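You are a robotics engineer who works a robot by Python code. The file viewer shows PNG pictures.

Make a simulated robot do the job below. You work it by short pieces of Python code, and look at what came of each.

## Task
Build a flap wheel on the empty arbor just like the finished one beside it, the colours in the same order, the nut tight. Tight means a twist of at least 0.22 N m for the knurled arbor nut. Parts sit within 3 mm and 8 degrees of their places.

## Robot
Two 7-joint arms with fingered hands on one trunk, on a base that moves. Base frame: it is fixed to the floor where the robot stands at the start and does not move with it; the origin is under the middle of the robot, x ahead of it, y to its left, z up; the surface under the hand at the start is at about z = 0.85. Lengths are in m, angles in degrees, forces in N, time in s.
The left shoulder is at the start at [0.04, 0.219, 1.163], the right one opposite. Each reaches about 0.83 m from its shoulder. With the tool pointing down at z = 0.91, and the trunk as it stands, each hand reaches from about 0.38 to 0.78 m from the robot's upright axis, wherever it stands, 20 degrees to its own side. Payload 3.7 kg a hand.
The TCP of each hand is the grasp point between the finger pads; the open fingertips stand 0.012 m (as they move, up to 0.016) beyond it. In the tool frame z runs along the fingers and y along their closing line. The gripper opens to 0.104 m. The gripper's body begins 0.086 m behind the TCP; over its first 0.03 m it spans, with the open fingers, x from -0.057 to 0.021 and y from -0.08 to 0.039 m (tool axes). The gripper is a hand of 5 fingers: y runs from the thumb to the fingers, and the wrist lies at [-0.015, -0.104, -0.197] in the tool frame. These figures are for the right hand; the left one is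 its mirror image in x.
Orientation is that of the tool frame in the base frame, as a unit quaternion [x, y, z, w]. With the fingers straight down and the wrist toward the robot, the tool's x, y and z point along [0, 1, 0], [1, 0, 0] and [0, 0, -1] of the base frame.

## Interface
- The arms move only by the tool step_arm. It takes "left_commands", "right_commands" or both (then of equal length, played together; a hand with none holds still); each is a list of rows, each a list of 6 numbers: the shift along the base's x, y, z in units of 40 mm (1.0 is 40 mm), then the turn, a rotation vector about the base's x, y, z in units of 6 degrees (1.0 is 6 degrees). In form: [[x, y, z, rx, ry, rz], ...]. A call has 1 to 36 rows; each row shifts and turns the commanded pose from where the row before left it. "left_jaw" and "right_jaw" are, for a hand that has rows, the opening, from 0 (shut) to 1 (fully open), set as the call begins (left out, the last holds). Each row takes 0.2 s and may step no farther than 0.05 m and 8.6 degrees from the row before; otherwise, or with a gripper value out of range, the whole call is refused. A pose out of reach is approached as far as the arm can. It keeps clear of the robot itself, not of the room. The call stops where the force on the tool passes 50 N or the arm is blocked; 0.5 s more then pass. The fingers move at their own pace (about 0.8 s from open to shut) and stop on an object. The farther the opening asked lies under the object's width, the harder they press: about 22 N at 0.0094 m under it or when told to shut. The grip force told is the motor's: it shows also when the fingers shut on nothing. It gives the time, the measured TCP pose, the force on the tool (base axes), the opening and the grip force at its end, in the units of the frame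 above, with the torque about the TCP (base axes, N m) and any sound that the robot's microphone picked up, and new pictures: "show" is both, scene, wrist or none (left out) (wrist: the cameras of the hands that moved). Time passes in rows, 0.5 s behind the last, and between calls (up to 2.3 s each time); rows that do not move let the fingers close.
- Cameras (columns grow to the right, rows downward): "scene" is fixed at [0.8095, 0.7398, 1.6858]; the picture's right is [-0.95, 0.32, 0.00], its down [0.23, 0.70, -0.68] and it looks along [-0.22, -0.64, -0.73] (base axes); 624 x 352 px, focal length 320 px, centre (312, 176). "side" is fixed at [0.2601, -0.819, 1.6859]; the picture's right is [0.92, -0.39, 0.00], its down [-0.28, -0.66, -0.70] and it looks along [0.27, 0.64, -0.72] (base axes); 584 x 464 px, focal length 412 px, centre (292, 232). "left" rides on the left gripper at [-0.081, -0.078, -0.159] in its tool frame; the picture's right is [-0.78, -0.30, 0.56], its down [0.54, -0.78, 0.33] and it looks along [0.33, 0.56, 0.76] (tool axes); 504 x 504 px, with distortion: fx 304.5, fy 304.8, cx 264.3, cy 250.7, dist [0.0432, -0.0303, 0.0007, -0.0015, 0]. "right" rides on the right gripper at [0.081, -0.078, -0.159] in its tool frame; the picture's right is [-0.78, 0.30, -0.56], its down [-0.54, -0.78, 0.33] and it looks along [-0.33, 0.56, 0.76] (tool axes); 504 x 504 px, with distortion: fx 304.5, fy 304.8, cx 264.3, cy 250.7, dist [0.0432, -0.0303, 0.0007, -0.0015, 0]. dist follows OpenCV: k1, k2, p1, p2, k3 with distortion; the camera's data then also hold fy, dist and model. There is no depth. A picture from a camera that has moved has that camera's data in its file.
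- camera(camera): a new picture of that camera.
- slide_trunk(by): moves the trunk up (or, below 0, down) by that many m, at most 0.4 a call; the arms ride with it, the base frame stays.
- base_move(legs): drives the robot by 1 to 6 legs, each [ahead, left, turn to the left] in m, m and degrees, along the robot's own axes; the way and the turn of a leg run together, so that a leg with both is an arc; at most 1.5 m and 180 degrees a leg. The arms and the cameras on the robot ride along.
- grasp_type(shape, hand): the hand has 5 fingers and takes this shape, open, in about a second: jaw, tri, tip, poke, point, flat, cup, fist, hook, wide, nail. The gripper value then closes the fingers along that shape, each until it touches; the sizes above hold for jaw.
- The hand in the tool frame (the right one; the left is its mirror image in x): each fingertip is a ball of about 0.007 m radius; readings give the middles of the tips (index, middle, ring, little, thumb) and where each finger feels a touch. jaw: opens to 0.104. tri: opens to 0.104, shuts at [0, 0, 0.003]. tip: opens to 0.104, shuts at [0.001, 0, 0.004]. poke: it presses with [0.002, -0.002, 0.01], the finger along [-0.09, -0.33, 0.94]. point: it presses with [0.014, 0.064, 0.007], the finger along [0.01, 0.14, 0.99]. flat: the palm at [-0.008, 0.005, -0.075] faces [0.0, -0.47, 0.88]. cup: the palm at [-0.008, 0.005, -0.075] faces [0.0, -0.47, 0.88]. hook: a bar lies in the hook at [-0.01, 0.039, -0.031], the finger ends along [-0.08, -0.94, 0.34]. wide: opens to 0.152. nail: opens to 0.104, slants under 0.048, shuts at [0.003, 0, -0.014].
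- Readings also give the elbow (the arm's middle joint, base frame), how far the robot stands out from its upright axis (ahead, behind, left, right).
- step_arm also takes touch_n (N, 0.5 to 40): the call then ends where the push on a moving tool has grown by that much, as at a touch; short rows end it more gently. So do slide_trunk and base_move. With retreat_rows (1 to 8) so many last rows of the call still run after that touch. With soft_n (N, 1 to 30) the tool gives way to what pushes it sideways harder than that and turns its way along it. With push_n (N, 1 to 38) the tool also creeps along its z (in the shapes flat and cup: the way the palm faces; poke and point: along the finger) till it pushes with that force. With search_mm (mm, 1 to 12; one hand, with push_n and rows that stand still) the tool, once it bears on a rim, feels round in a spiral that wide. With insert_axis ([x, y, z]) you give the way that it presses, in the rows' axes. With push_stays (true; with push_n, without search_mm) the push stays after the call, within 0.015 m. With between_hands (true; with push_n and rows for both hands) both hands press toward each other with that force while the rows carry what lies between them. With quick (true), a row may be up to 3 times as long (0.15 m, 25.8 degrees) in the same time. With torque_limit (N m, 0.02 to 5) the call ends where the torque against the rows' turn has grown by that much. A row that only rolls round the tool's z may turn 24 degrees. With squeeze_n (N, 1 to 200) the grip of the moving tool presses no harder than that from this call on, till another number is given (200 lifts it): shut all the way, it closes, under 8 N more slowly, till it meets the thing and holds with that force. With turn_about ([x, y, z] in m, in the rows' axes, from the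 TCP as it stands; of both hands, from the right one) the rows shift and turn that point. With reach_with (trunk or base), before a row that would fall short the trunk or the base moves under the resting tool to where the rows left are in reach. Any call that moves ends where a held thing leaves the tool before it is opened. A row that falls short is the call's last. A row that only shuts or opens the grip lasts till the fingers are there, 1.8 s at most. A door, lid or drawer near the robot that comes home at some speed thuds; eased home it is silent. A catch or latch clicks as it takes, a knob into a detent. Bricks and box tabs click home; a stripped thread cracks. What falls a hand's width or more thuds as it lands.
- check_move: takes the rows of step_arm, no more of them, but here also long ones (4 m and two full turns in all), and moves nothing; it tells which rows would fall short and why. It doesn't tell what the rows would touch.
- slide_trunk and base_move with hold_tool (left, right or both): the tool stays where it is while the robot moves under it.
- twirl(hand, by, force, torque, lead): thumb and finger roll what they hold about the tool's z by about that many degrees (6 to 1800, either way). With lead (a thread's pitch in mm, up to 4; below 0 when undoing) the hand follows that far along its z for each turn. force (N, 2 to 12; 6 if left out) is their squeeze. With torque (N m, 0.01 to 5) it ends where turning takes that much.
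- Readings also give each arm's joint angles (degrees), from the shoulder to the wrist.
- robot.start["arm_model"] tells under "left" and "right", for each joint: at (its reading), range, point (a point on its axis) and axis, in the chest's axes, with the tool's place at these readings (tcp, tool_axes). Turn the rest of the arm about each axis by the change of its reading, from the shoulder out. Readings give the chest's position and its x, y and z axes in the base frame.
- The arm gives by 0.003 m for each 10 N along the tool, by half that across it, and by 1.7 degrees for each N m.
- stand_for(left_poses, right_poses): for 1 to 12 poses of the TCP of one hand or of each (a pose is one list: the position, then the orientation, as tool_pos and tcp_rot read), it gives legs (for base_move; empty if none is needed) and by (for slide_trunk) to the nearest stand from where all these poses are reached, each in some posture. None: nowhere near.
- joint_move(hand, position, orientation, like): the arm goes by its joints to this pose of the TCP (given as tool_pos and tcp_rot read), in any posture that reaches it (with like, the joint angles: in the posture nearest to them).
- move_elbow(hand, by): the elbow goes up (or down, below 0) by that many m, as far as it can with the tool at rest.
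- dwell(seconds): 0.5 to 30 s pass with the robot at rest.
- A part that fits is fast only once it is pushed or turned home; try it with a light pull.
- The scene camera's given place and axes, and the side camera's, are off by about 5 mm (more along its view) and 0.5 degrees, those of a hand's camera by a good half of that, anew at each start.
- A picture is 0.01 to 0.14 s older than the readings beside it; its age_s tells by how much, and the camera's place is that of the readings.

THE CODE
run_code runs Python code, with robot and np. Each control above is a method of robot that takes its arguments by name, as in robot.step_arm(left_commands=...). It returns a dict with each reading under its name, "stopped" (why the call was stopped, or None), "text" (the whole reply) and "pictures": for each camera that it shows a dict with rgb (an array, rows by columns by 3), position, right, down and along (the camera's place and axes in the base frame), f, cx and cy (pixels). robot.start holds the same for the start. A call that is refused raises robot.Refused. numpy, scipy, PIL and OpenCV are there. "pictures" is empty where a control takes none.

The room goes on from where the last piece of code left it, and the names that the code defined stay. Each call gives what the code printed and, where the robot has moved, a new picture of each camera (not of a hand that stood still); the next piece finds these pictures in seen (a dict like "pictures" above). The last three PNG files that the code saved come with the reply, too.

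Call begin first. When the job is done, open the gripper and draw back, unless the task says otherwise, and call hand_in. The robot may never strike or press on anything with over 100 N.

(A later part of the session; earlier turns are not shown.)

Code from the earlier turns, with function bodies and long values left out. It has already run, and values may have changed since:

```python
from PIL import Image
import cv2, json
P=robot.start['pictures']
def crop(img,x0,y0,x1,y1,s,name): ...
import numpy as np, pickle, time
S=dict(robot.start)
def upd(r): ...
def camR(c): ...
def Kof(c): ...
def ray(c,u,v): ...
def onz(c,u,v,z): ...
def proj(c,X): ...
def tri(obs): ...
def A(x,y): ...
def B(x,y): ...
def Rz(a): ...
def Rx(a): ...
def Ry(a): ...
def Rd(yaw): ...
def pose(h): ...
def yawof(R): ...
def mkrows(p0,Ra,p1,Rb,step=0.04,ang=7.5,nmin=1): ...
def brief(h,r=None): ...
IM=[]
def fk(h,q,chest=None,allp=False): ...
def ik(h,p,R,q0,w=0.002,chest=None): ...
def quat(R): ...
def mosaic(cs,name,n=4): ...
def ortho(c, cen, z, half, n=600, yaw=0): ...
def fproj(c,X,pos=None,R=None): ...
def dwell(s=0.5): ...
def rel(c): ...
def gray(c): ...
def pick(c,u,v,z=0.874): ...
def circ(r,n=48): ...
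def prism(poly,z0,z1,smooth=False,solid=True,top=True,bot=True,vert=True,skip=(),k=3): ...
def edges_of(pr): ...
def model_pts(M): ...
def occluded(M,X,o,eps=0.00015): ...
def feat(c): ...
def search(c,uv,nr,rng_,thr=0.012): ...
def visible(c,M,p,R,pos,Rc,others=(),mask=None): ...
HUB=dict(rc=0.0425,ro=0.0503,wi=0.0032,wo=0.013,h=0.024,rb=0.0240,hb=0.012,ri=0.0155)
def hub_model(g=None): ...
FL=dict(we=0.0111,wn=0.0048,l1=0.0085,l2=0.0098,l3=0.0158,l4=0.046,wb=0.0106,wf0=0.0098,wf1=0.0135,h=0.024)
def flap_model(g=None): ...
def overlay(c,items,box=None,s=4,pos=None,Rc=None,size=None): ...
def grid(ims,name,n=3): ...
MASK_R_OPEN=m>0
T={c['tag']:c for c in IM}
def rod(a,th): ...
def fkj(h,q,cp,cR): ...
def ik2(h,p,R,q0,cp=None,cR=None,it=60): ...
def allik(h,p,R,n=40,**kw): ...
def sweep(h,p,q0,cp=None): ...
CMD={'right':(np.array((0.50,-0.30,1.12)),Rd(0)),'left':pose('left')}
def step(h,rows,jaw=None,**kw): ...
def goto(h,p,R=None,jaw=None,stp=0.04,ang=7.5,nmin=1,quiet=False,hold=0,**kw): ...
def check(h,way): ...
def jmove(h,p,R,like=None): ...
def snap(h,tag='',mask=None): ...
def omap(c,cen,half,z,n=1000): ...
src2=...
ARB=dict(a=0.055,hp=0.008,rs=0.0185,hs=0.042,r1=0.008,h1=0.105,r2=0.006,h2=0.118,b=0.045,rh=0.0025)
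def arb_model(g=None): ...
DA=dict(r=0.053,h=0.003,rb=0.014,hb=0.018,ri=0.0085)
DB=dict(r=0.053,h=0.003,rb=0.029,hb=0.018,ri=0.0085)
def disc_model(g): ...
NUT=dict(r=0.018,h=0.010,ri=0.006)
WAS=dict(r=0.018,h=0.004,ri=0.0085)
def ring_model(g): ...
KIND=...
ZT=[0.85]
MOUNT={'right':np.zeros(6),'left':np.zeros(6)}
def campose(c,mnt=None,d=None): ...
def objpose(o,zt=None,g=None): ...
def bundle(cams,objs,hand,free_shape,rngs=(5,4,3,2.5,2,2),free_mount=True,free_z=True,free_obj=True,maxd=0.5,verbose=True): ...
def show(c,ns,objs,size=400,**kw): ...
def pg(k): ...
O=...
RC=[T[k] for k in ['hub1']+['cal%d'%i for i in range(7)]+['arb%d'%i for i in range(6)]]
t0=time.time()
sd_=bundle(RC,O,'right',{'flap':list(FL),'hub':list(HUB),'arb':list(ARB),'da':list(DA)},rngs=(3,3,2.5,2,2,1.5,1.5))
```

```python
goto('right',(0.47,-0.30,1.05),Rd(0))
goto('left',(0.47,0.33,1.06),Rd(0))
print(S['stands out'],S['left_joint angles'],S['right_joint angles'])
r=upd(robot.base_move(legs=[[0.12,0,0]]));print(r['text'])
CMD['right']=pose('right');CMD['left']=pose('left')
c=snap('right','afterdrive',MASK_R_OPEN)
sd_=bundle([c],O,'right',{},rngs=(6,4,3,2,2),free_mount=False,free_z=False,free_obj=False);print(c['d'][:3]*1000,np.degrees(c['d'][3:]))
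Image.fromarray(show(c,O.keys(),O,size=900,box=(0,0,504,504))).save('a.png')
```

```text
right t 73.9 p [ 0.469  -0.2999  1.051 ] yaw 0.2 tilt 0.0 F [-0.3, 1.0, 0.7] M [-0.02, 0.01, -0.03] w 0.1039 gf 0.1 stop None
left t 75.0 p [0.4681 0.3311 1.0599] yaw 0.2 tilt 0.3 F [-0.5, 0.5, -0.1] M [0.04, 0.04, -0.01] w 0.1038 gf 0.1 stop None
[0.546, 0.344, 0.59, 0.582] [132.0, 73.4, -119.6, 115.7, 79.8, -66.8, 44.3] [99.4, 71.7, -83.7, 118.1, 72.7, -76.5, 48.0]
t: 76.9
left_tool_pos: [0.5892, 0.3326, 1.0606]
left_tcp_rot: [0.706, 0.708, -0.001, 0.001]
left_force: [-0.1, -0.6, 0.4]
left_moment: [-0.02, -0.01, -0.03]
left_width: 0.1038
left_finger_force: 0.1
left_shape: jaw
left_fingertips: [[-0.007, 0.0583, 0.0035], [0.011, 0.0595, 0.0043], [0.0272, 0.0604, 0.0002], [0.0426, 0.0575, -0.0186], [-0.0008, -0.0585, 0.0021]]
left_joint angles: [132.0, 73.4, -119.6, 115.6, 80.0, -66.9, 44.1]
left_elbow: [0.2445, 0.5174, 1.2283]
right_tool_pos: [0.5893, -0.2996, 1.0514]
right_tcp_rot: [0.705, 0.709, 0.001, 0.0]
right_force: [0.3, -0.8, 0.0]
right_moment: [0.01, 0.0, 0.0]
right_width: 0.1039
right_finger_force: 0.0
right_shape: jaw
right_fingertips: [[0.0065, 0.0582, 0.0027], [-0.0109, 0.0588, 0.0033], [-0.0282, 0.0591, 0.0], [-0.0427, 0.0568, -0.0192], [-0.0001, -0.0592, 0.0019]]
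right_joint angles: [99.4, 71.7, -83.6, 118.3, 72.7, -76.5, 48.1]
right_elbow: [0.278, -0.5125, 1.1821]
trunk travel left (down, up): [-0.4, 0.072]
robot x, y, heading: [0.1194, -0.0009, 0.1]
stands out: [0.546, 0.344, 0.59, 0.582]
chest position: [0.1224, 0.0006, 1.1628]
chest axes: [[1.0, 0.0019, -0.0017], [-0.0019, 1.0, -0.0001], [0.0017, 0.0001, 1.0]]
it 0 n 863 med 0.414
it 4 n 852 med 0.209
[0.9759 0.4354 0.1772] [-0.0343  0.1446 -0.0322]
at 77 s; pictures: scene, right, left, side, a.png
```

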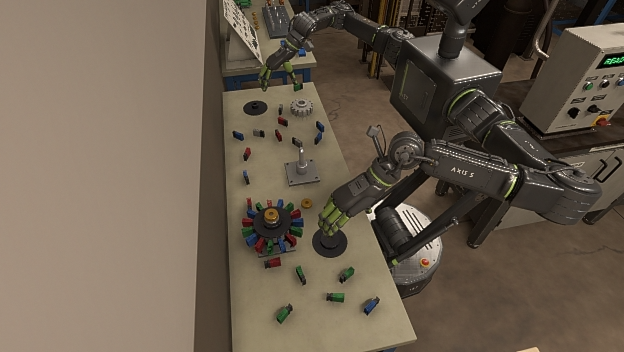

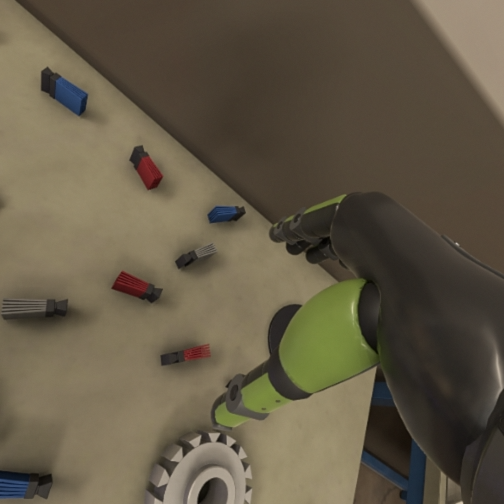

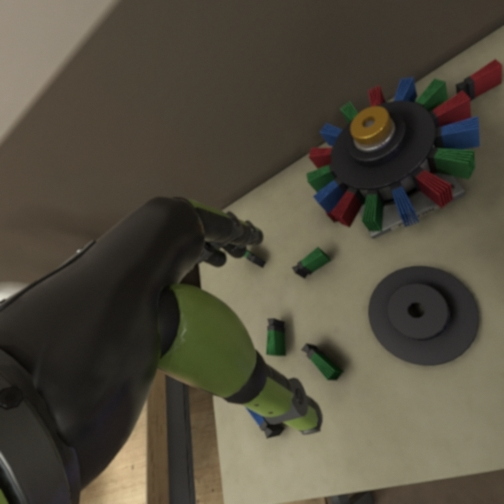

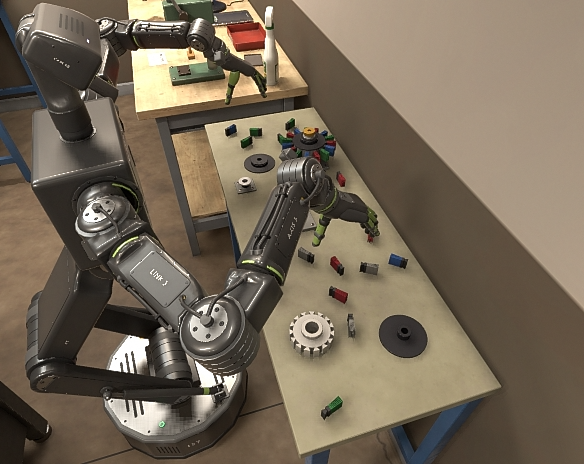

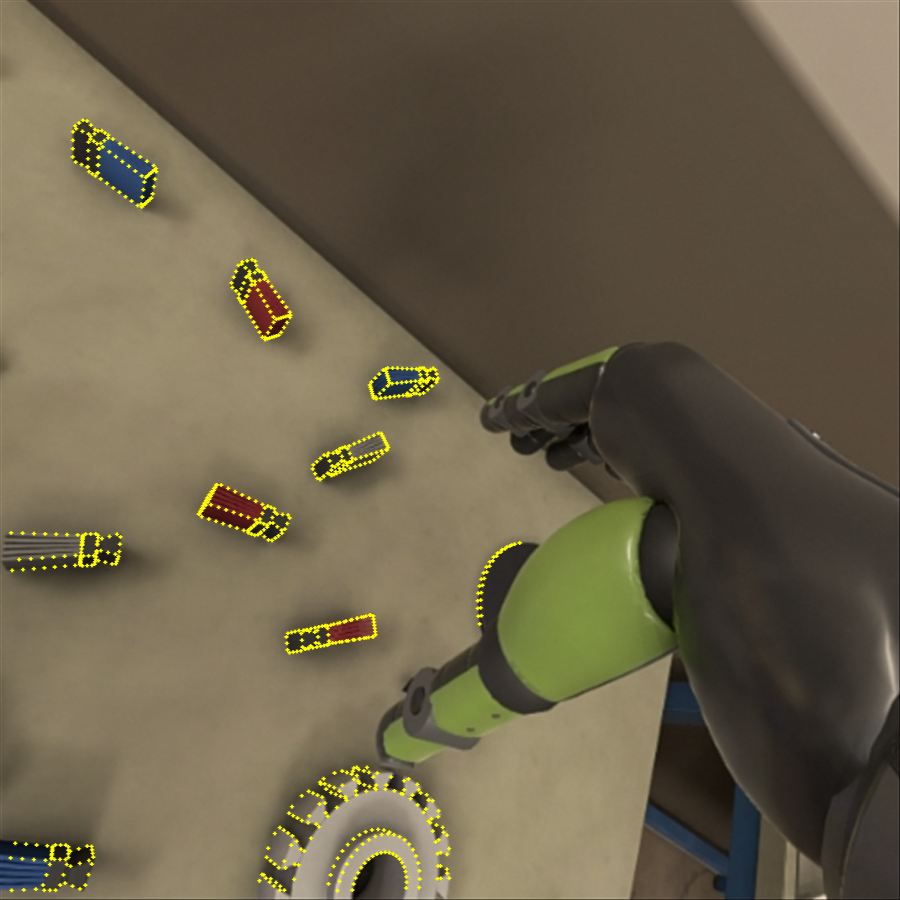

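```python
m=np.zeros((504,504),np.uint8)
cv2.fillPoly(m,[np.array([(268,238),(255,218),(190,193),(150,192),(0,295),(0,504),(85,504),(130,450),(160,378),(235,408),(275,428),(303,438),(324,436),(326,410),(304,376),(266,360),(250,322),(215,288),(190,280),(200,270),(228,270),(250,258),(265,250)])],1)
MASK_L_OPEN=m>0
views=[((0.62,0.50,0.98),Rd(0)),((0.70,0.48,0.99),Rd(-35)),((0.66,0.46,0.99),Rd(-70)),((0.68,0.44,1.0),Rd(25)),((0.62,0.30,0.99),Rd(-45)),((0.60,0.20,1.0),Rd(0)),((0.62,0.08,1.03),Rd(-20)),((0.64,0.08,1.02),Rd(-65)),((0.56,0.04,1.04),Rd(20))]
r=check('left',views);print(r['text'])
if 'every row' in r['text']:
  for i,(p,R) in enumerate(views):
    goto('left',p,R,hold=2);c=snap('left','L%d'%i,MASK_L_OPEN);print(S['left_joint angles'],S['left_elbow'])
  grid([c['rgb'] for c in IM[-9:]],'a.png')
```

```text
every row is in reach
left fingertips at the last pose, as now bent (base frame): [[0.616, 0.053, 1.037], [0.611, 0.07, 1.036], [0.606, 0.086, 1.04], [0.598, 0.099, 1.059], [0.504, 0.019, 1.037]]
left t 78.5 p [0.6183 0.4995 0.9793] yaw 0.2 tilt 0.1 F [1.0, -0.8, -0.1] M [0.0, -0.01, 0.03] w 0.1038 gf 0.2 stop None
[118.7, 81.7, -120.1, 90.0, 88.4, -51.6, 9.3] [0.2206, 0.53, 1.1824]
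left t 80.2 p [0.6991 0.4793 0.9896] yaw -34.8 tilt 0.1 F [0.1, -0.2, 0.1] M [0.0, -0.01, 0.02] w 0.1038 gf 0.0 stop None
[102.0, 59.2, -107.7, 50.7, 127.7, -63.2, -51.9] [0.3348, 0.4827, 1.1938]
left t 81.7 p [0.6601 0.4592 0.9886] yaw -70.1 tilt 0.2 F [-0.2, -0.6, 0.2] M [0.01, 0.02, 0.05] w 0.1038 gf 0.1 stop None
[98.4, 54.3, -103.4, 39.5, 135.2, -86.8, -86.8] [0.3603, 0.4662, 1.1872]
left t 85.0 p [0.6801 0.4395 1.0004] yaw 25.2 tilt 0.1 F [-0.5, -0.6, 0.0] M [0.0, -0.01, 0.02] w 0.1038 gf 0.1 stop None
[119.3, 64.4, -123.4, 90.5, 71.7, -59.7, 56.9] [0.2988, 0.4988, 1.2282]
left t 87.5 p [0.6191 0.2999 0.9902] yaw -45.0 tilt 0.1 F [-0.2, 0.9, 0.0] M [-0.01, -0.03, 0.02] w 0.1038 gf 0.1 stop None
[110.8, 68.3, -112.1, 99.0, 109.2, -50.8, -20.8] [0.2846, 0.506, 1.2035]
left t 89.6 p [0.5985 0.1998 1.0002] yaw 0.0 tilt 0.3 F [0.4, 0.2, 0.3] M [0.0, -0.03, 0.04] w 0.1038 gf 0.0 stop None
[120.2, 52.6, -119.0, 121.5, 66.4, -63.5, 75.5] [0.3404, 0.4596, 1.2582]
left t 91.0 p [0.6176 0.0795 1.0306] yaw -19.8 tilt 0.3 F [0.1, -0.5, -0.2] M [-0.01, -0.02, 0.01] w 0.1038 gf 0.1 stop None
[118.7, 35.7, -112.4, 110.6, 77.5, -56.0, 61.7] [0.3996, 0.3896, 1.2847]
left t 93.0 p [0.6398 0.0785 1.0204] yaw -64.8 tilt 0.2 F [-0.2, 0.3, -0.8] M [0.04, 0.02, -0.02] w 0.1038 gf 0.1 stop None
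[104.2, 38.5, -100.1, 92.4, 110.4, -52.2, -15.6] [0.4139, 0.4033, 1.2224]
left t 96.8 p [0.5588 0.0394 1.0406] yaw 20.0 tilt 0.2 F [-0.7, 0.5, -0.5] M [0.01, -0.02, 0.03] w 0.1038 gf 0.0 stop None
[125.4, 16.9, -111.6, 115.0, 82.4, -82.2, 115.4] [0.4169, 0.2925, 1.3372]
at 97 s; pictures: scene, left, side, a.png
```

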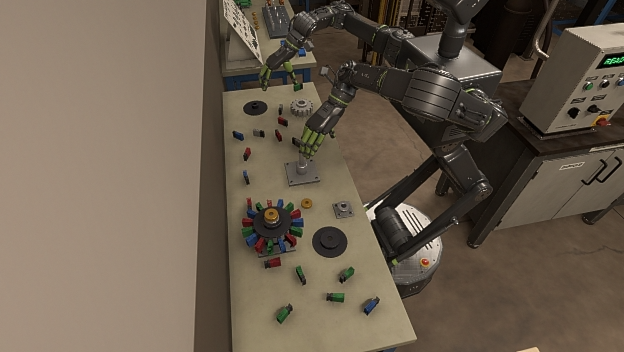

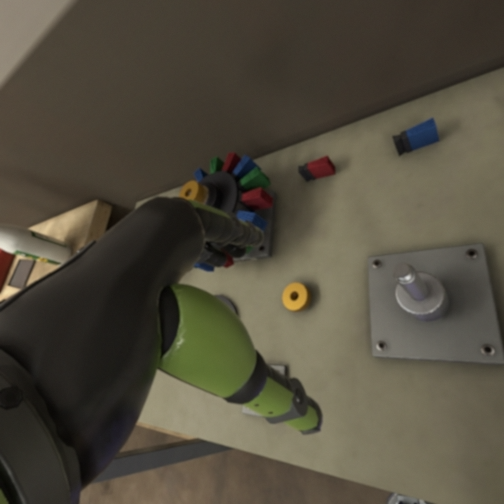

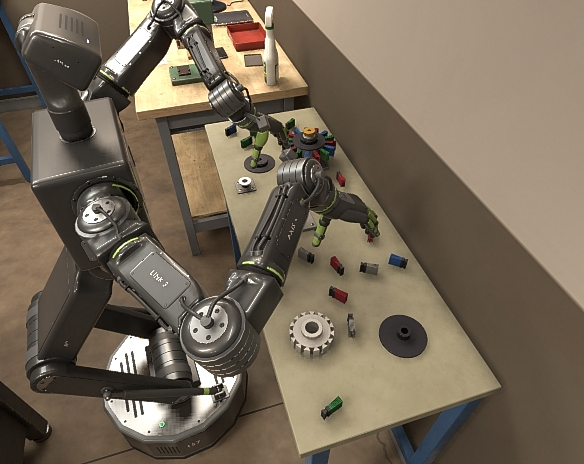

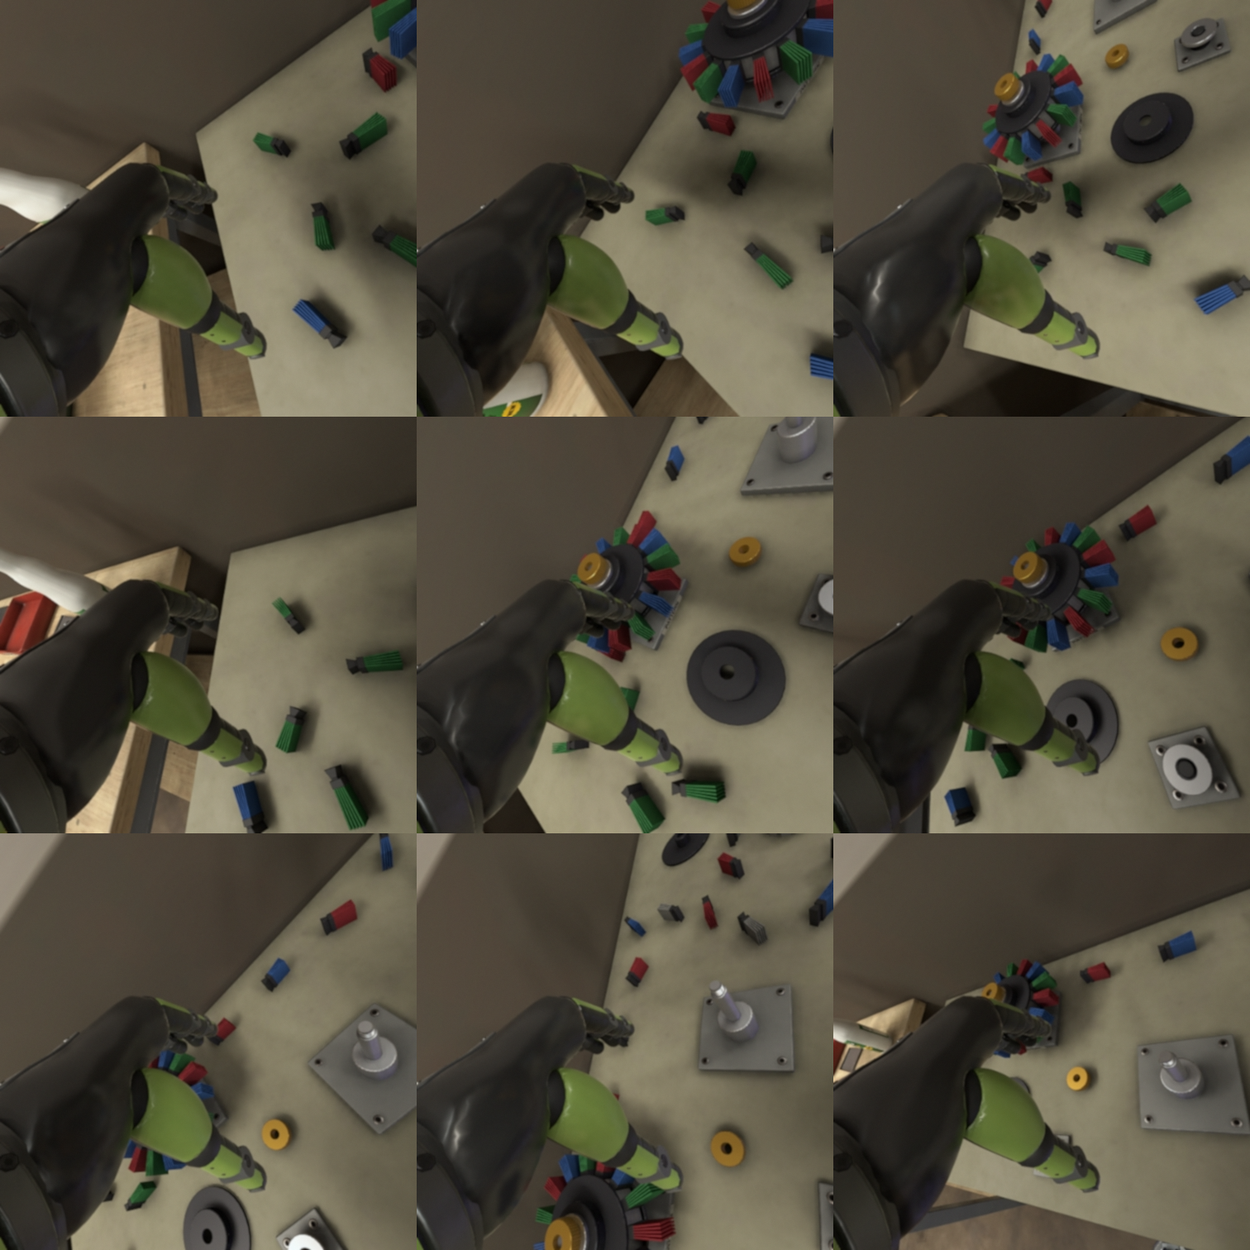

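```python
goto('left',(0.56,0.25,1.06),Rd(0))
Image.fromarray(omap(T['L2'],(0.68,0.33),0.25,0.88)).save('a.png')
k=1.2096
def Lp(i,x,y): return (T['L%d'%i],(x-416.7*(i%3))*k,(y-416.7*(i//3))*k)
print('nut',tri([Lp(4,744,549),Lp(5,1178,643),Lp(6,275,1134),Lp(7,726,1148),Lp(8,1076,1079)]))
print('db',tri([Lp(2,1146,120),Lp(4,727,672),Lp(5,1071,720),Lp(6,208,1236)]))
print('was',tri([Lp(2,1198,32),Lp(5,1185,768),(T['small1'],200+742/3,100+690/3),(T['small2'],200+672/3,150+430/3)]))
print('pat',tri([Lp(2,1005,85),Lp(4,591,566),Lp(5,1026,566),(T['model1'],375,190),(T['arb5'],207,116)]))
```

```text
left t 98.9 p [0.5575 0.2506 1.0601] yaw 0.4 tilt 0.3 F [-0.2, -0.9, -0.3] M [0.0, 0.02, -0.02] w 0.1038 gf 0.0 stop None
nut (array([0.6186, 0.1172, 0.8635]), [0.47, 1.0, 1.05, 2.36, 1.09])
db (array([0.5952, 0.2705, 0.8662]), [0.28, 0.25, 0.59, 1.03])
was (array([0.5127, 0.1723, 0.8705]), [1.46, 0.97, 2.01, 1.78])
pat (array([0.7483, 0.2068, 0.9725]), [0.83, 1.36, 0.66, 0.6, 2.54])
at 99 s; pictures: scene, left, side, a.png
```

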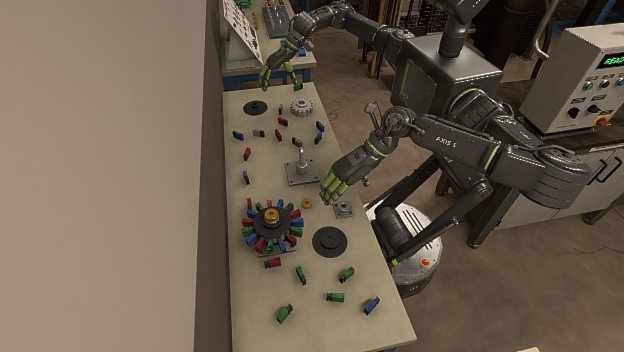

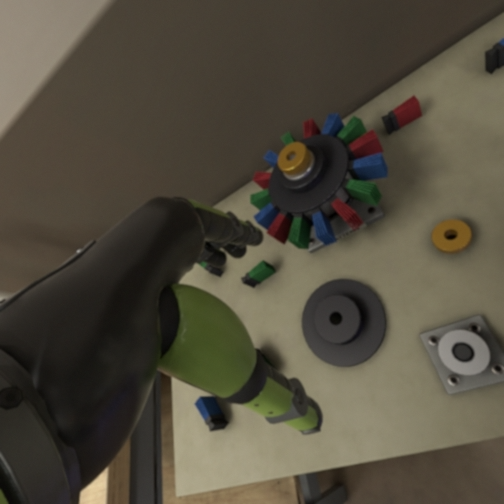

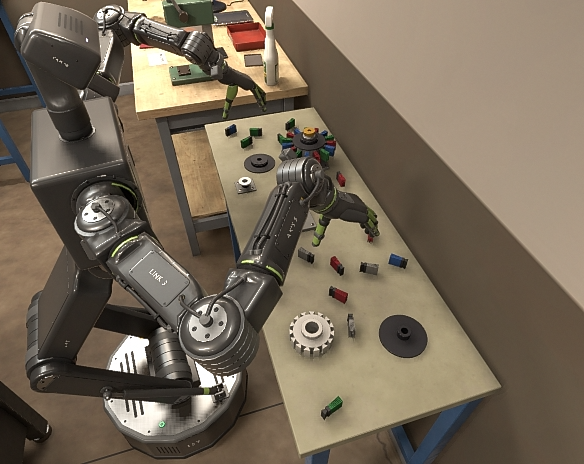

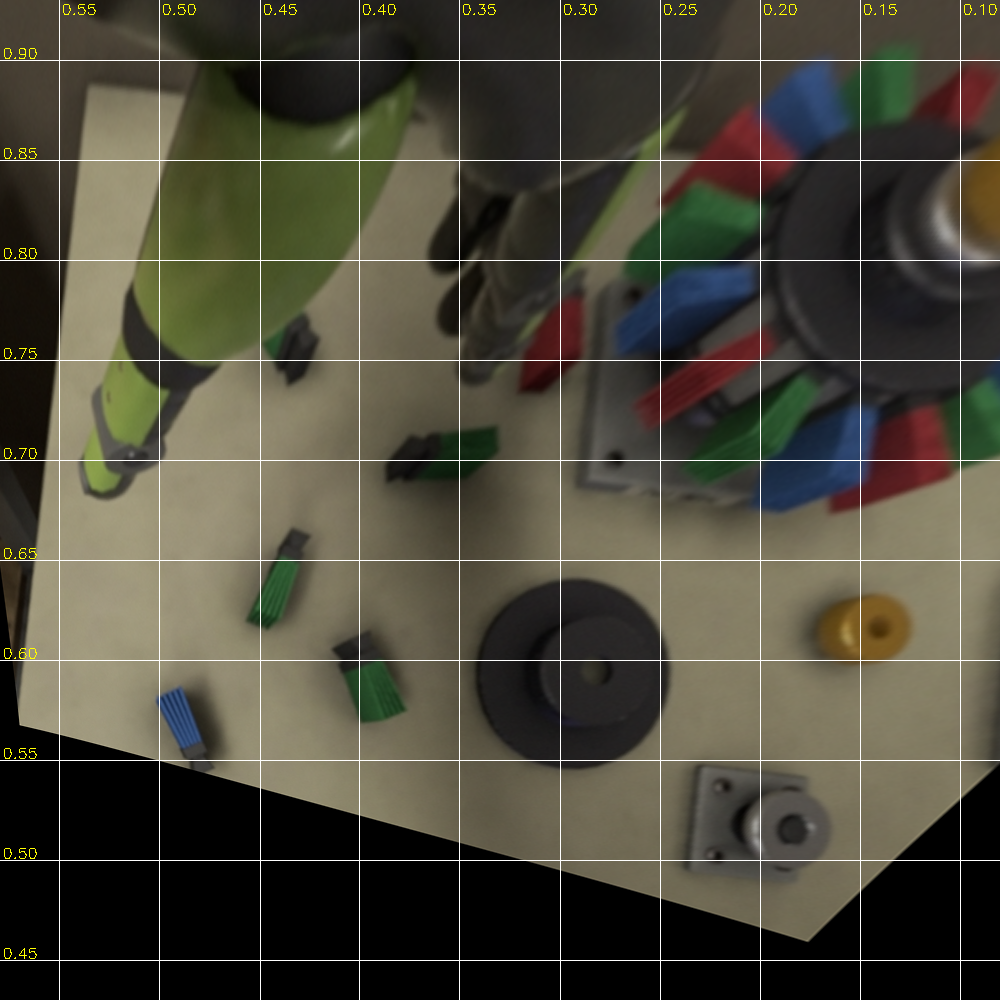

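```python
grid([omap(T['L1'],(0.73,0.37),0.125,0.88,600),omap(T['L3'],(0.73,0.40),0.125,0.88,600)],'a.png',2)
```

```text
at 99 s; pictures: a.png
```

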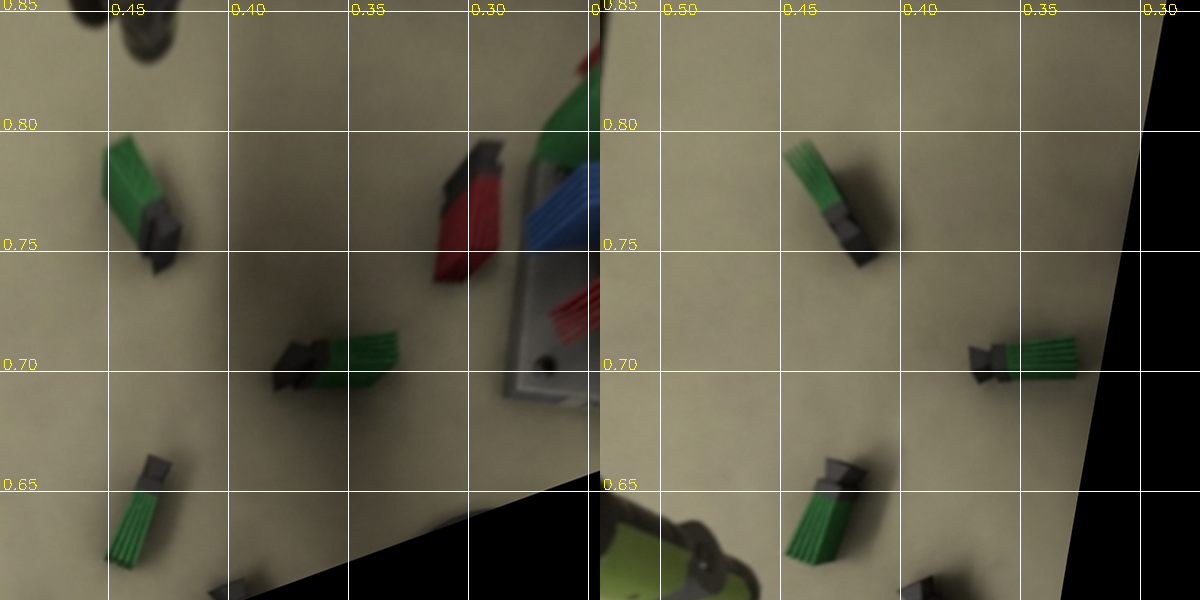

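```python
for n,(x,y,a) in dict(B5=(0.545,0.478,24),G2=(0.664,0.428,162),G3=(0.612,0.397,-160),G4=(0.704,0.372,-86),G5=(0.756,0.422,28),R5=(0.795,0.290,175)).items(): O[n]=dict(kind='flap',x=x,y=y,yaw=a)
O['db']=dict(kind='db',x=0.5952,y=0.2705,yaw=0);DB.update(r=0.054,h=0.004,rb=0.028,hb=0.016)
O['nut']=dict(kind='nut',x=0.6186,y=0.1172,yaw=0);NUT.update(h=0.012)
O['was']=dict(kind='was',x=0.5127,y=0.1723,yaw=0,dz=0.016,freez=True)
LC=[T['L%d'%i] for i in range(9)]+[T[k] for k in('model1','small1','small2','mid','l5')]
for c in LC: c['mask']=MASK_L_OPEN;c['skip']=['R5'] if c['tag'] not in('L0','L1') else []
OL={n:O[n] for n in O if O[n]['y']>-0.17}
fo=[n for n in OL if O[n]['y']>0.1]
sd_=bundle(LC,OL,'left',{},rngs=(7,6,5,4,3),free_z=False,free_obj=fo,maxd=0.45)
sd_=bundle(LC,OL,'left',{'db':list(DB),'nut':list(NUT),'was':list(WAS)},rngs=(4,3,3,2.5,2,2),free_z=False,free_obj=fo,maxd=0.45)
print(MOUNT,[round(sd_[('m',i)],5) for i in range(6)])
for k in('db','nut','was'): pg(k)
for n in fo: o=O[n];print(n,round(o['x'],4),round(o['y'],4),round(o['yaw'],1),o.get('dz'))
for c in LC: print(c['tag'],c['d'][:3]*1000,np.degrees(c['d'][3:]))
grid([show(T[a],[b],O,size=300) for a,b in[('L4','db'),('small2','db'),('L4','nut'),('small2','nut'),('small2','was'),('L5','was'),('L1','R5'),('L0','G5'),('L0','G4'),('L0','B5'),('L3','G3'),('L7','arb')]],'a.png',4)
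```

```text
it 0 n 6349 med 1.57
it 4 n 6160 med 0.392
it 0 n 6204 med 0.381
it 5 n 6265 med 0.259
{'right': array([-0.0001, -0.0006,  0.    , -0.0043, -0.0003,  0.0023]), 'left': array([-0.0018, -0.003 , -0.0014, -0.0003,  0.001 , -0.0018])} [np.float64(0.00036), np.float64(0.00031), np.float64(0.00028), np.float64(0.00076), np.float64(0.00085), np.float64(0.00071)]
db {'r': np.float64(53.21), 'h': np.float64(2.55), 'rb': np.float64(28.4), 'hb': np.float64(17.58), 'ri': np.float64(7.74)}
nut {'r': np.float64(17.8), 'h': np.float64(14.28), 'ri': np.float64(5.93)}
was {'r': np.float64(19.84), 'h': np.float64(0.96), 'ri': np.float64(8.47)}
B5 0.543 0.4749 24.2 None
G2 0.665 0.4265 158.4 None
G3 0.613 0.3968 -155.6 None
G4 0.7088 0.3713 -85.8 None
G5 0.7597 0.4217 31.4 None
R5 0.7985 0.2874 175.7 None
db 0.5967 0.2677 -0.0 None
nut 0.6203 0.115 -0.0 None
was 0.5135 0.1708 -0.0 0.02244524055171272
L0 [0.0812 1.0379 0.8153] [ 0.0343  0.0046 -0.0989]
L1 [-0.3847  0.4265 -0.3851] [ 0.048   0.032  -0.0467]
L2 [-0.0546  0.2831  0.7169] [-0.0542  0.0721  0.0268]
L3 [0.0383 0.0563 0.6595] [-0.0093 -0.017   0.1262]
L4 [-0.0033 -0.7872 -0.0872] [ 0.0665 -0.068  -0.0593]
L5 [ 0.0313 -0.3386  0.1315] [ 0.0096  0.0168 -0.0442]
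L6 [ 0.7831 -1.1906 -0.624 ] [-0.0312 -0.0662  0.0937]
L7 [-0.0918  0.0269 -1.3117] [ 0.066  -0.0472 -0.0247]
L8 [-0.4236 -0.2069 -1.1313] [-0.0579  0.0076  0.0978]
model1 [-0.3866 -0.2284  0.0091] [-0.0021  0.0206 -0.0511]
small1 [0.305  0.2886 0.8986] [-0.0363 -0.1229  0.0055]
small2 [-0.3836 -0.2891 -0.3279] [-0.0119  0.0592 -0.0056]
mid [1.4613 1.0301 0.4585] [ 0.0195 -0.0315 -0.0065]
l5 [-1.3526 -0.2175  0.9418] [-0.0395  0.0535 -0.0012]
at 99 s; pictures: a.png
```

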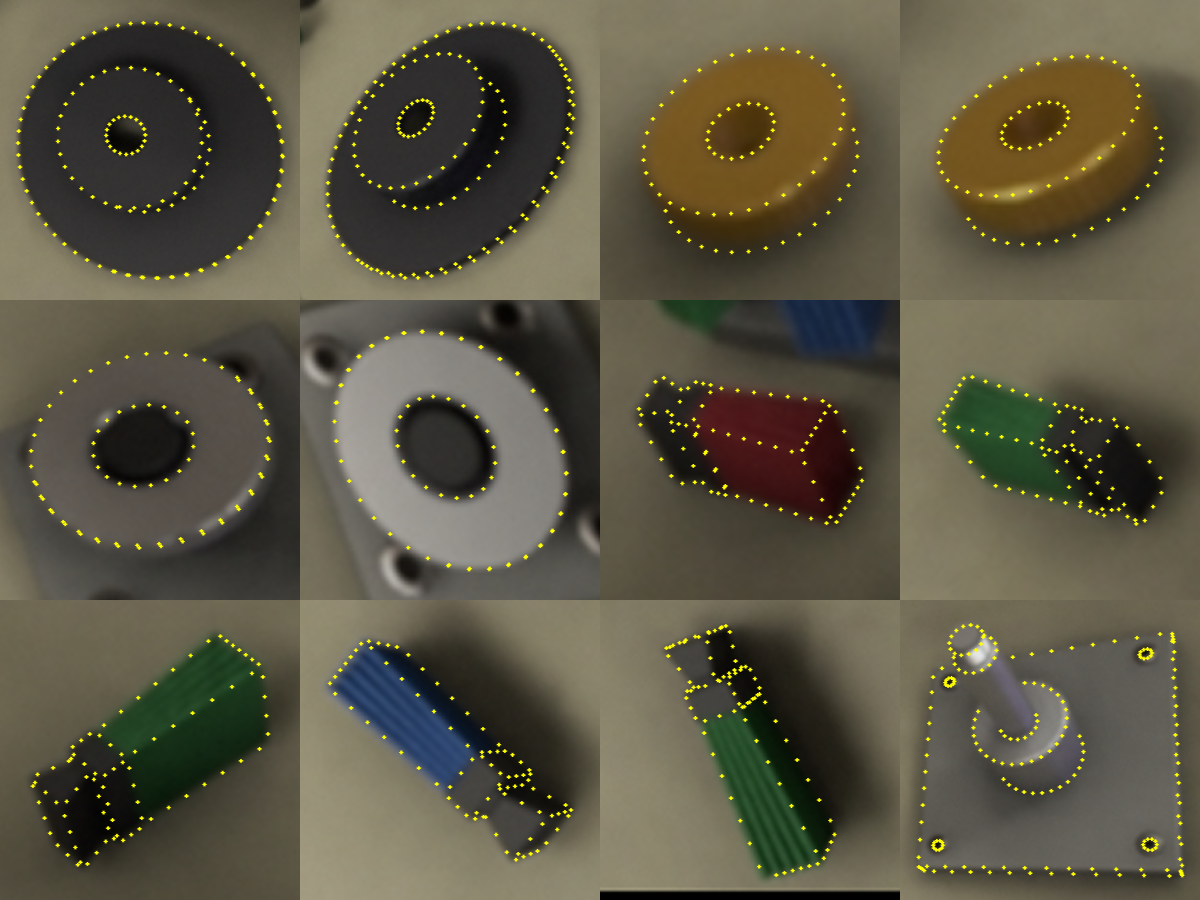

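```python
goto('right',(0.60,-0.40,1.02),Rd(0))
ims=[]
for sh in('tip','tri','jaw'):
    r=upd(robot.grasp_type(shape=sh,hand='right'))
    for j in(0.6,0.4,0.25,0.12):
        r=step('right',[[0]*6]*2,jaw=j);print(sh,j,S['right_width'],S['right_fingertips'])
        if j in(0.4,0.12): c=snap('right','%s_%g'%(sh,j));ims.append(c['rgb'][130:430,160:460])
step('right',[[0]*6]*2,jaw=1.0)
grid([cv2.resize(i,(400,400)) for i in ims],'a.png',2)
print(r['text'])
```

```text
right t 100.7 p [ 0.6001 -0.4003  1.0184] yaw -0.2 tilt 0.2 F [0.6, 0.0, 0.2] M [0.01, -0.01, -0.01] w 0.1039 gf 0.0 stop None
tip 0.6 0.0629 [[0.0004, 0.0382, 0.0038], [-0.0087, -0.0042, -0.0462], [-0.0253, -0.0066, -0.0551], [-0.0373, -0.008, -0.0608], [-0.0001, -0.0387, 0.0033]]
tip 0.4 0.0392 [[0.001, 0.0273, 0.0047], [-0.0087, -0.0042, -0.0462], [-0.0253, -0.0066, -0.0551], [-0.0359, -0.0082, -0.0616], [0.0001, -0.0281, 0.0035]]
tip 0.25 0.0252 [[0.0005, 0.0187, 0.0043], [-0.0087, -0.0042, -0.0462], [-0.0253, -0.0066, -0.0551], [-0.037, -0.0079, -0.0601], [-0.0003, -0.0217, 0.0027]]
tip 0.12 0.0111 [[0.001, 0.0128, 0.0033], [-0.0087, -0.0042, -0.0462], [-0.0253, -0.0066, -0.0551], [-0.0366, -0.0077, -0.062], [-0.0005, -0.0131, 0.0033]]
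tri 0.6 0.0618 [[0.0093, 0.0386, 0.0038], [-0.0084, 0.0377, 0.004], [-0.0253, -0.0066, -0.0551], [-0.0371, -0.0086, -0.0619], [0.0007, -0.0389, 0.0035]]
tri 0.4 0.0418 [[0.0086, 0.0279, 0.0042], [-0.0088, 0.0283, 0.0038], [-0.0253, -0.0066, -0.0551], [-0.037, -0.008, -0.0622], [-0.0001, -0.0279, 0.0021]]
tri 0.25 0.0241 [[0.0092, 0.0199, 0.0048], [-0.0092, 0.0196, 0.0039], [-0.0253, -0.0066, -0.0551], [-0.0368, -0.0078, -0.0617], [-0.0007, -0.021, 0.0032]]
tri 0.12 0.0127 [[0.0096, 0.0127, 0.003], [-0.0089, 0.0119, 0.0037], [-0.0252, -0.007, -0.0558], [-0.036, -0.0083, -0.0623], [0.0004, -0.0138, 0.0029]]
jaw 0.6 0.0635 [[0.0066, 0.038, 0.0042], [-0.0108, 0.0381, 0.0039], [-0.0276, 0.0386, 0.0007], [-0.0429, 0.0413, -0.0121], [0.0, -0.0383, 0.0024]]
jaw 0.4 0.0405 [[0.0067, 0.0261, 0.004], [-0.0114, 0.028, 0.0044], [-0.0281, 0.0285, 0.0011], [-0.0435, 0.0302, -0.011], [0.0002, -0.0287, 0.0033]]
jaw 0.25 0.0274 [[0.0061, 0.0203, 0.0035], [-0.0118, 0.0204, 0.0042], [-0.0275, 0.0204, 0.0019], [-0.0422, 0.0219, -0.0119], [-0.0006, -0.0204, 0.0031]]
jaw 0.12 0.012 [[0.0062, 0.0135, 0.0038], [-0.0119, 0.0128, 0.0034], [-0.0269, 0.014, 0.0012], [-0.0434, 0.0157, -0.0118], [-0.0002, -0.0141, 0.0036]]
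t: 119.4
left_tool_pos: [0.5582, 0.2496, 1.0607]
left_tcp_rot: [0.705, 0.71, -0.002, 0.001]
left_force: [-0.2, 1.7, 0.4]
left_mean force: [-0.12, 0.21, 0.06]
left_moment: [-0.03, -0.03, 0.0]
left_width: 0.1038
left_finger_force: 0.1
left_shape: jaw
left_fingertips: [[-0.007, 0.0583, 0.0035], [0.011, 0.0595, 0.0043], [0.0272, 0.0604, 0.0002], [0.0426, 0.0575, -0.0186], [-0.0008, -0.0585, 0.0021]]
left_joint angles: [133.9, 64.9, -120.3, 126.8, 77.4, -69.1, 63.8]
left_elbow: [0.2754, 0.5011, 1.2614]
right_tool_pos: [0.5999, -0.3999, 1.0185]
right_tcp_rot: [0.709, 0.706, 0.001, -0.001]
right_force: [-0.2, -0.1, 0.2]
right_mean force: [-0.02, -0.25, 0.01]
right_moment: [0.02, 0.0, 0.0]
right_width: 0.012
right_finger_force: 0.1
right_shape: jaw
right_fingertips: [[0.0062, 0.0135, 0.0038], [-0.0119, 0.0128, 0.0034], [-0.0269, 0.014, 0.0012], [-0.0434, 0.0157, -0.0118], [-0.0002, -0.0141, 0.0036]]
right_joint angles: [93.2, 81.2, -83.7, 108.4, 75.7, -66.1, 30.2]
right_elbow: [0.2282, -0.53, 1.1704]
right joints allow a turn about the tool's z of: [160.0, -170.0]
trunk travel left (down, up): [-0.4, 0.072]
robot x, y, heading: [0.1193, -0.0009, 0.1]
stands out: [0.533, 0.343, 0.571, 0.594]
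chest position: [0.1219, 0.0002, 1.1645]
chest axes: [[1.0, 0.0019, -0.0012], [-0.0019, 1.0, 0.0005], [0.0012, -0.0005, 1.0]]
at 125 s; pictures: scene, right, side, a.png
```

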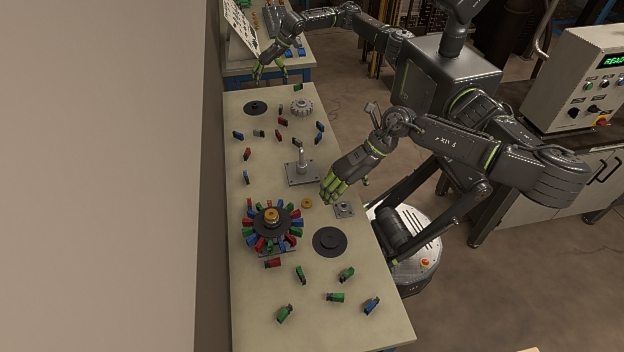

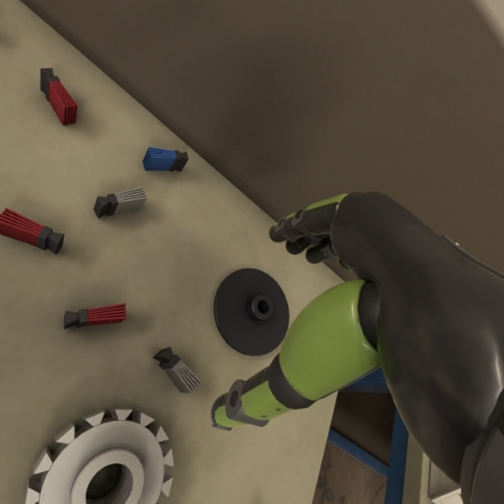

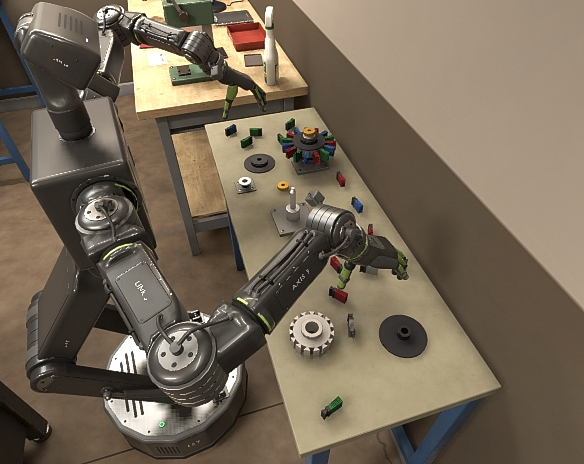

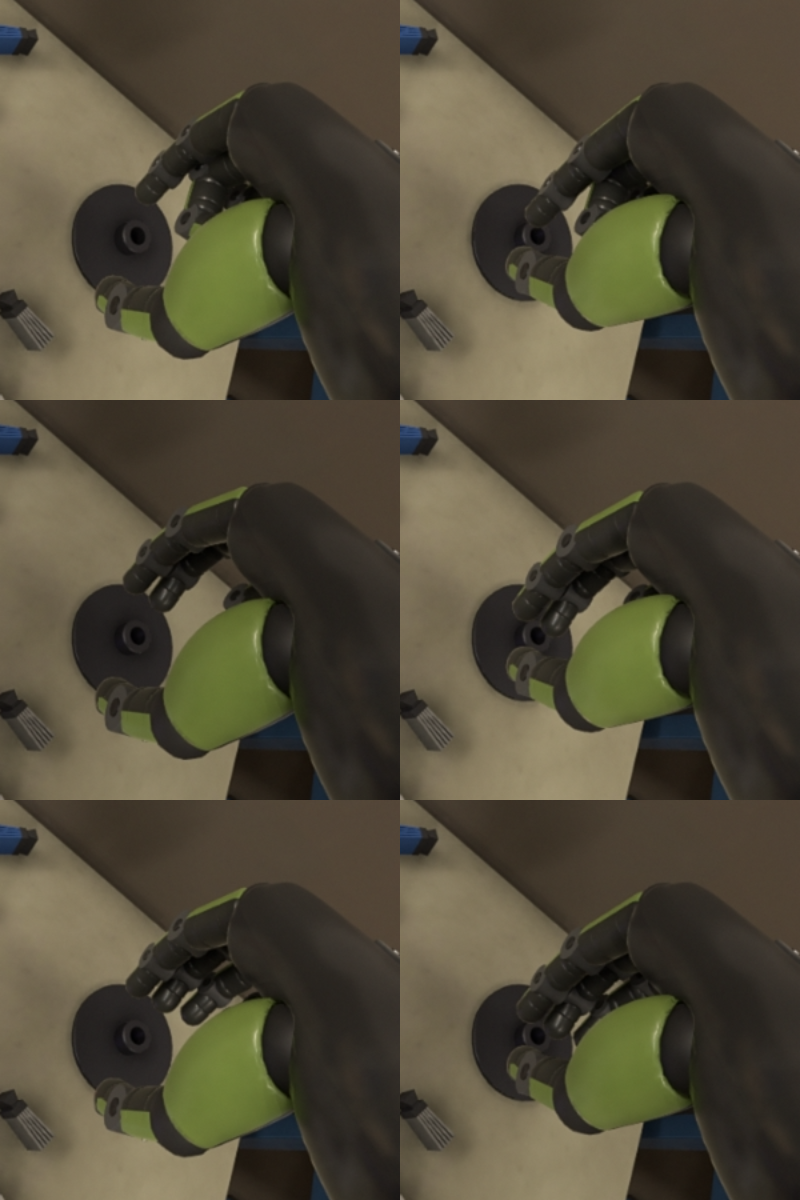

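```python
r=upd(robot.grasp_type(shape='tri',hand='right'))
goto('right',(0.57,-0.51,0.95),Rd(0),jaw=0.4,hold=2)
c=snap('right','preA');
goto('right',(0.57,-0.51,0.875),Rd(0),hold=1)
r=goto('right',(0.57,-0.51,0.853),Rd(0),stp=0.001,touch_n=2);print(r['text'])
goto('right',(0.57,-0.51,0.95),Rd(0))
```

```text
right t 129.5 p [ 0.5698 -0.5082  0.9474] yaw -0.2 tilt 0.2 F [0.0, 0.5, 0.4] M [0.04, -0.02, -0.02] w 0.0392 gf 0.0 stop None
right t 130.3 p [ 0.5701 -0.5092  0.8739] yaw -0.2 tilt 0.2 F [0.6, -0.8, -0.4] M [0.01, -0.01, 0.0] w 0.0393 gf 0.1 stop None
right t 133.6 p [ 0.5713 -0.5093  0.8626] yaw -0.2 tilt 0.2 F [-0.1, 0.2, 1.1] M [0.01, 0.04, 0.01] w 0.0418 gf 0.2 stop stopped in row 14 (right hand): the force on the tool changed by as much as was asked; the commanded pose now lies on the row's line, as far along as the tool got
t: 133.6
left_tool_pos: [0.5579, 0.2504, 1.0615]
left_tcp_rot: [0.708, 0.707, 0.0, 0.0]
left_force: [-0.8, -0.1, 0.8]
left_moment: [0.01, 0.03, 0.02]
left_width: 0.1038
left_finger_force: 0.1
left_shape: jaw
left_fingertips: [[-0.007, 0.0583, 0.0035], [0.011, 0.0595, 0.0043], [0.0272, 0.0604, 0.0002], [0.0426, 0.0575, -0.0186], [-0.0008, -0.0585, 0.0021]]
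left_joint angles: [133.9, 64.9, -120.2, 126.6, 77.6, -68.9, 63.1]
left_elbow: [0.2743, 0.4985, 1.262]
right_tool_pos: [0.5713, -0.5093, 0.8626]
right_tcp_rot: [0.709, 0.706, 0.001, -0.001]
right_force: [-0.1, 0.2, 1.1]
right_moment: [0.01, 0.04, 0.01]
right_width: 0.0418
right_finger_force: 0.2
right_shape: tri
right_fingertips: [[0.009, 0.0283, 0.0036], [-0.0084, 0.0281, 0.0045], [-0.0247, -0.0073, -0.0549], [-0.0369, -0.0081, -0.0606], [-0.0001, -0.028, 0.0023]]
right_touch: [-, -, -, -, [0.0037, -0.0318, 0.012]]
right_joint angles: [74.6, 88.4, -93.5, 94.5, 80.9, -34.5, 11.3]
right_elbow: [0.1892, -0.535, 1.1589]
right joints allow a turn about the tool's z of: [180.0, 0.0]
trunk travel left (down, up): [-0.402, 0.07]
robot x, y, heading: [0.1193, -0.0009, 0.1]
stands out: [0.514, 0.343, 0.571, 0.59]
chest position: [0.1211, -0.0011, 1.1638]
chest axes: [[1.0, 0.0019, -0.0009], [-0.0019, 1.0, 0.0007], [0.0009, -0.0007, 1.0]]
stopped in row 14 (right hand): the force on the tool changed by as much as was asked; the commanded pose now lies on the row's line, as far along as the tool got
right t 134.6 p [ 0.5692 -0.5107  0.9506] yaw 0.2 tilt 0.5 F [0.0, 0.1, 0.0] M [0.03, 0.02, -0.02] w 0.0406 gf 0.0 stop None
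at 135 s; pictures: scene, right, side
```

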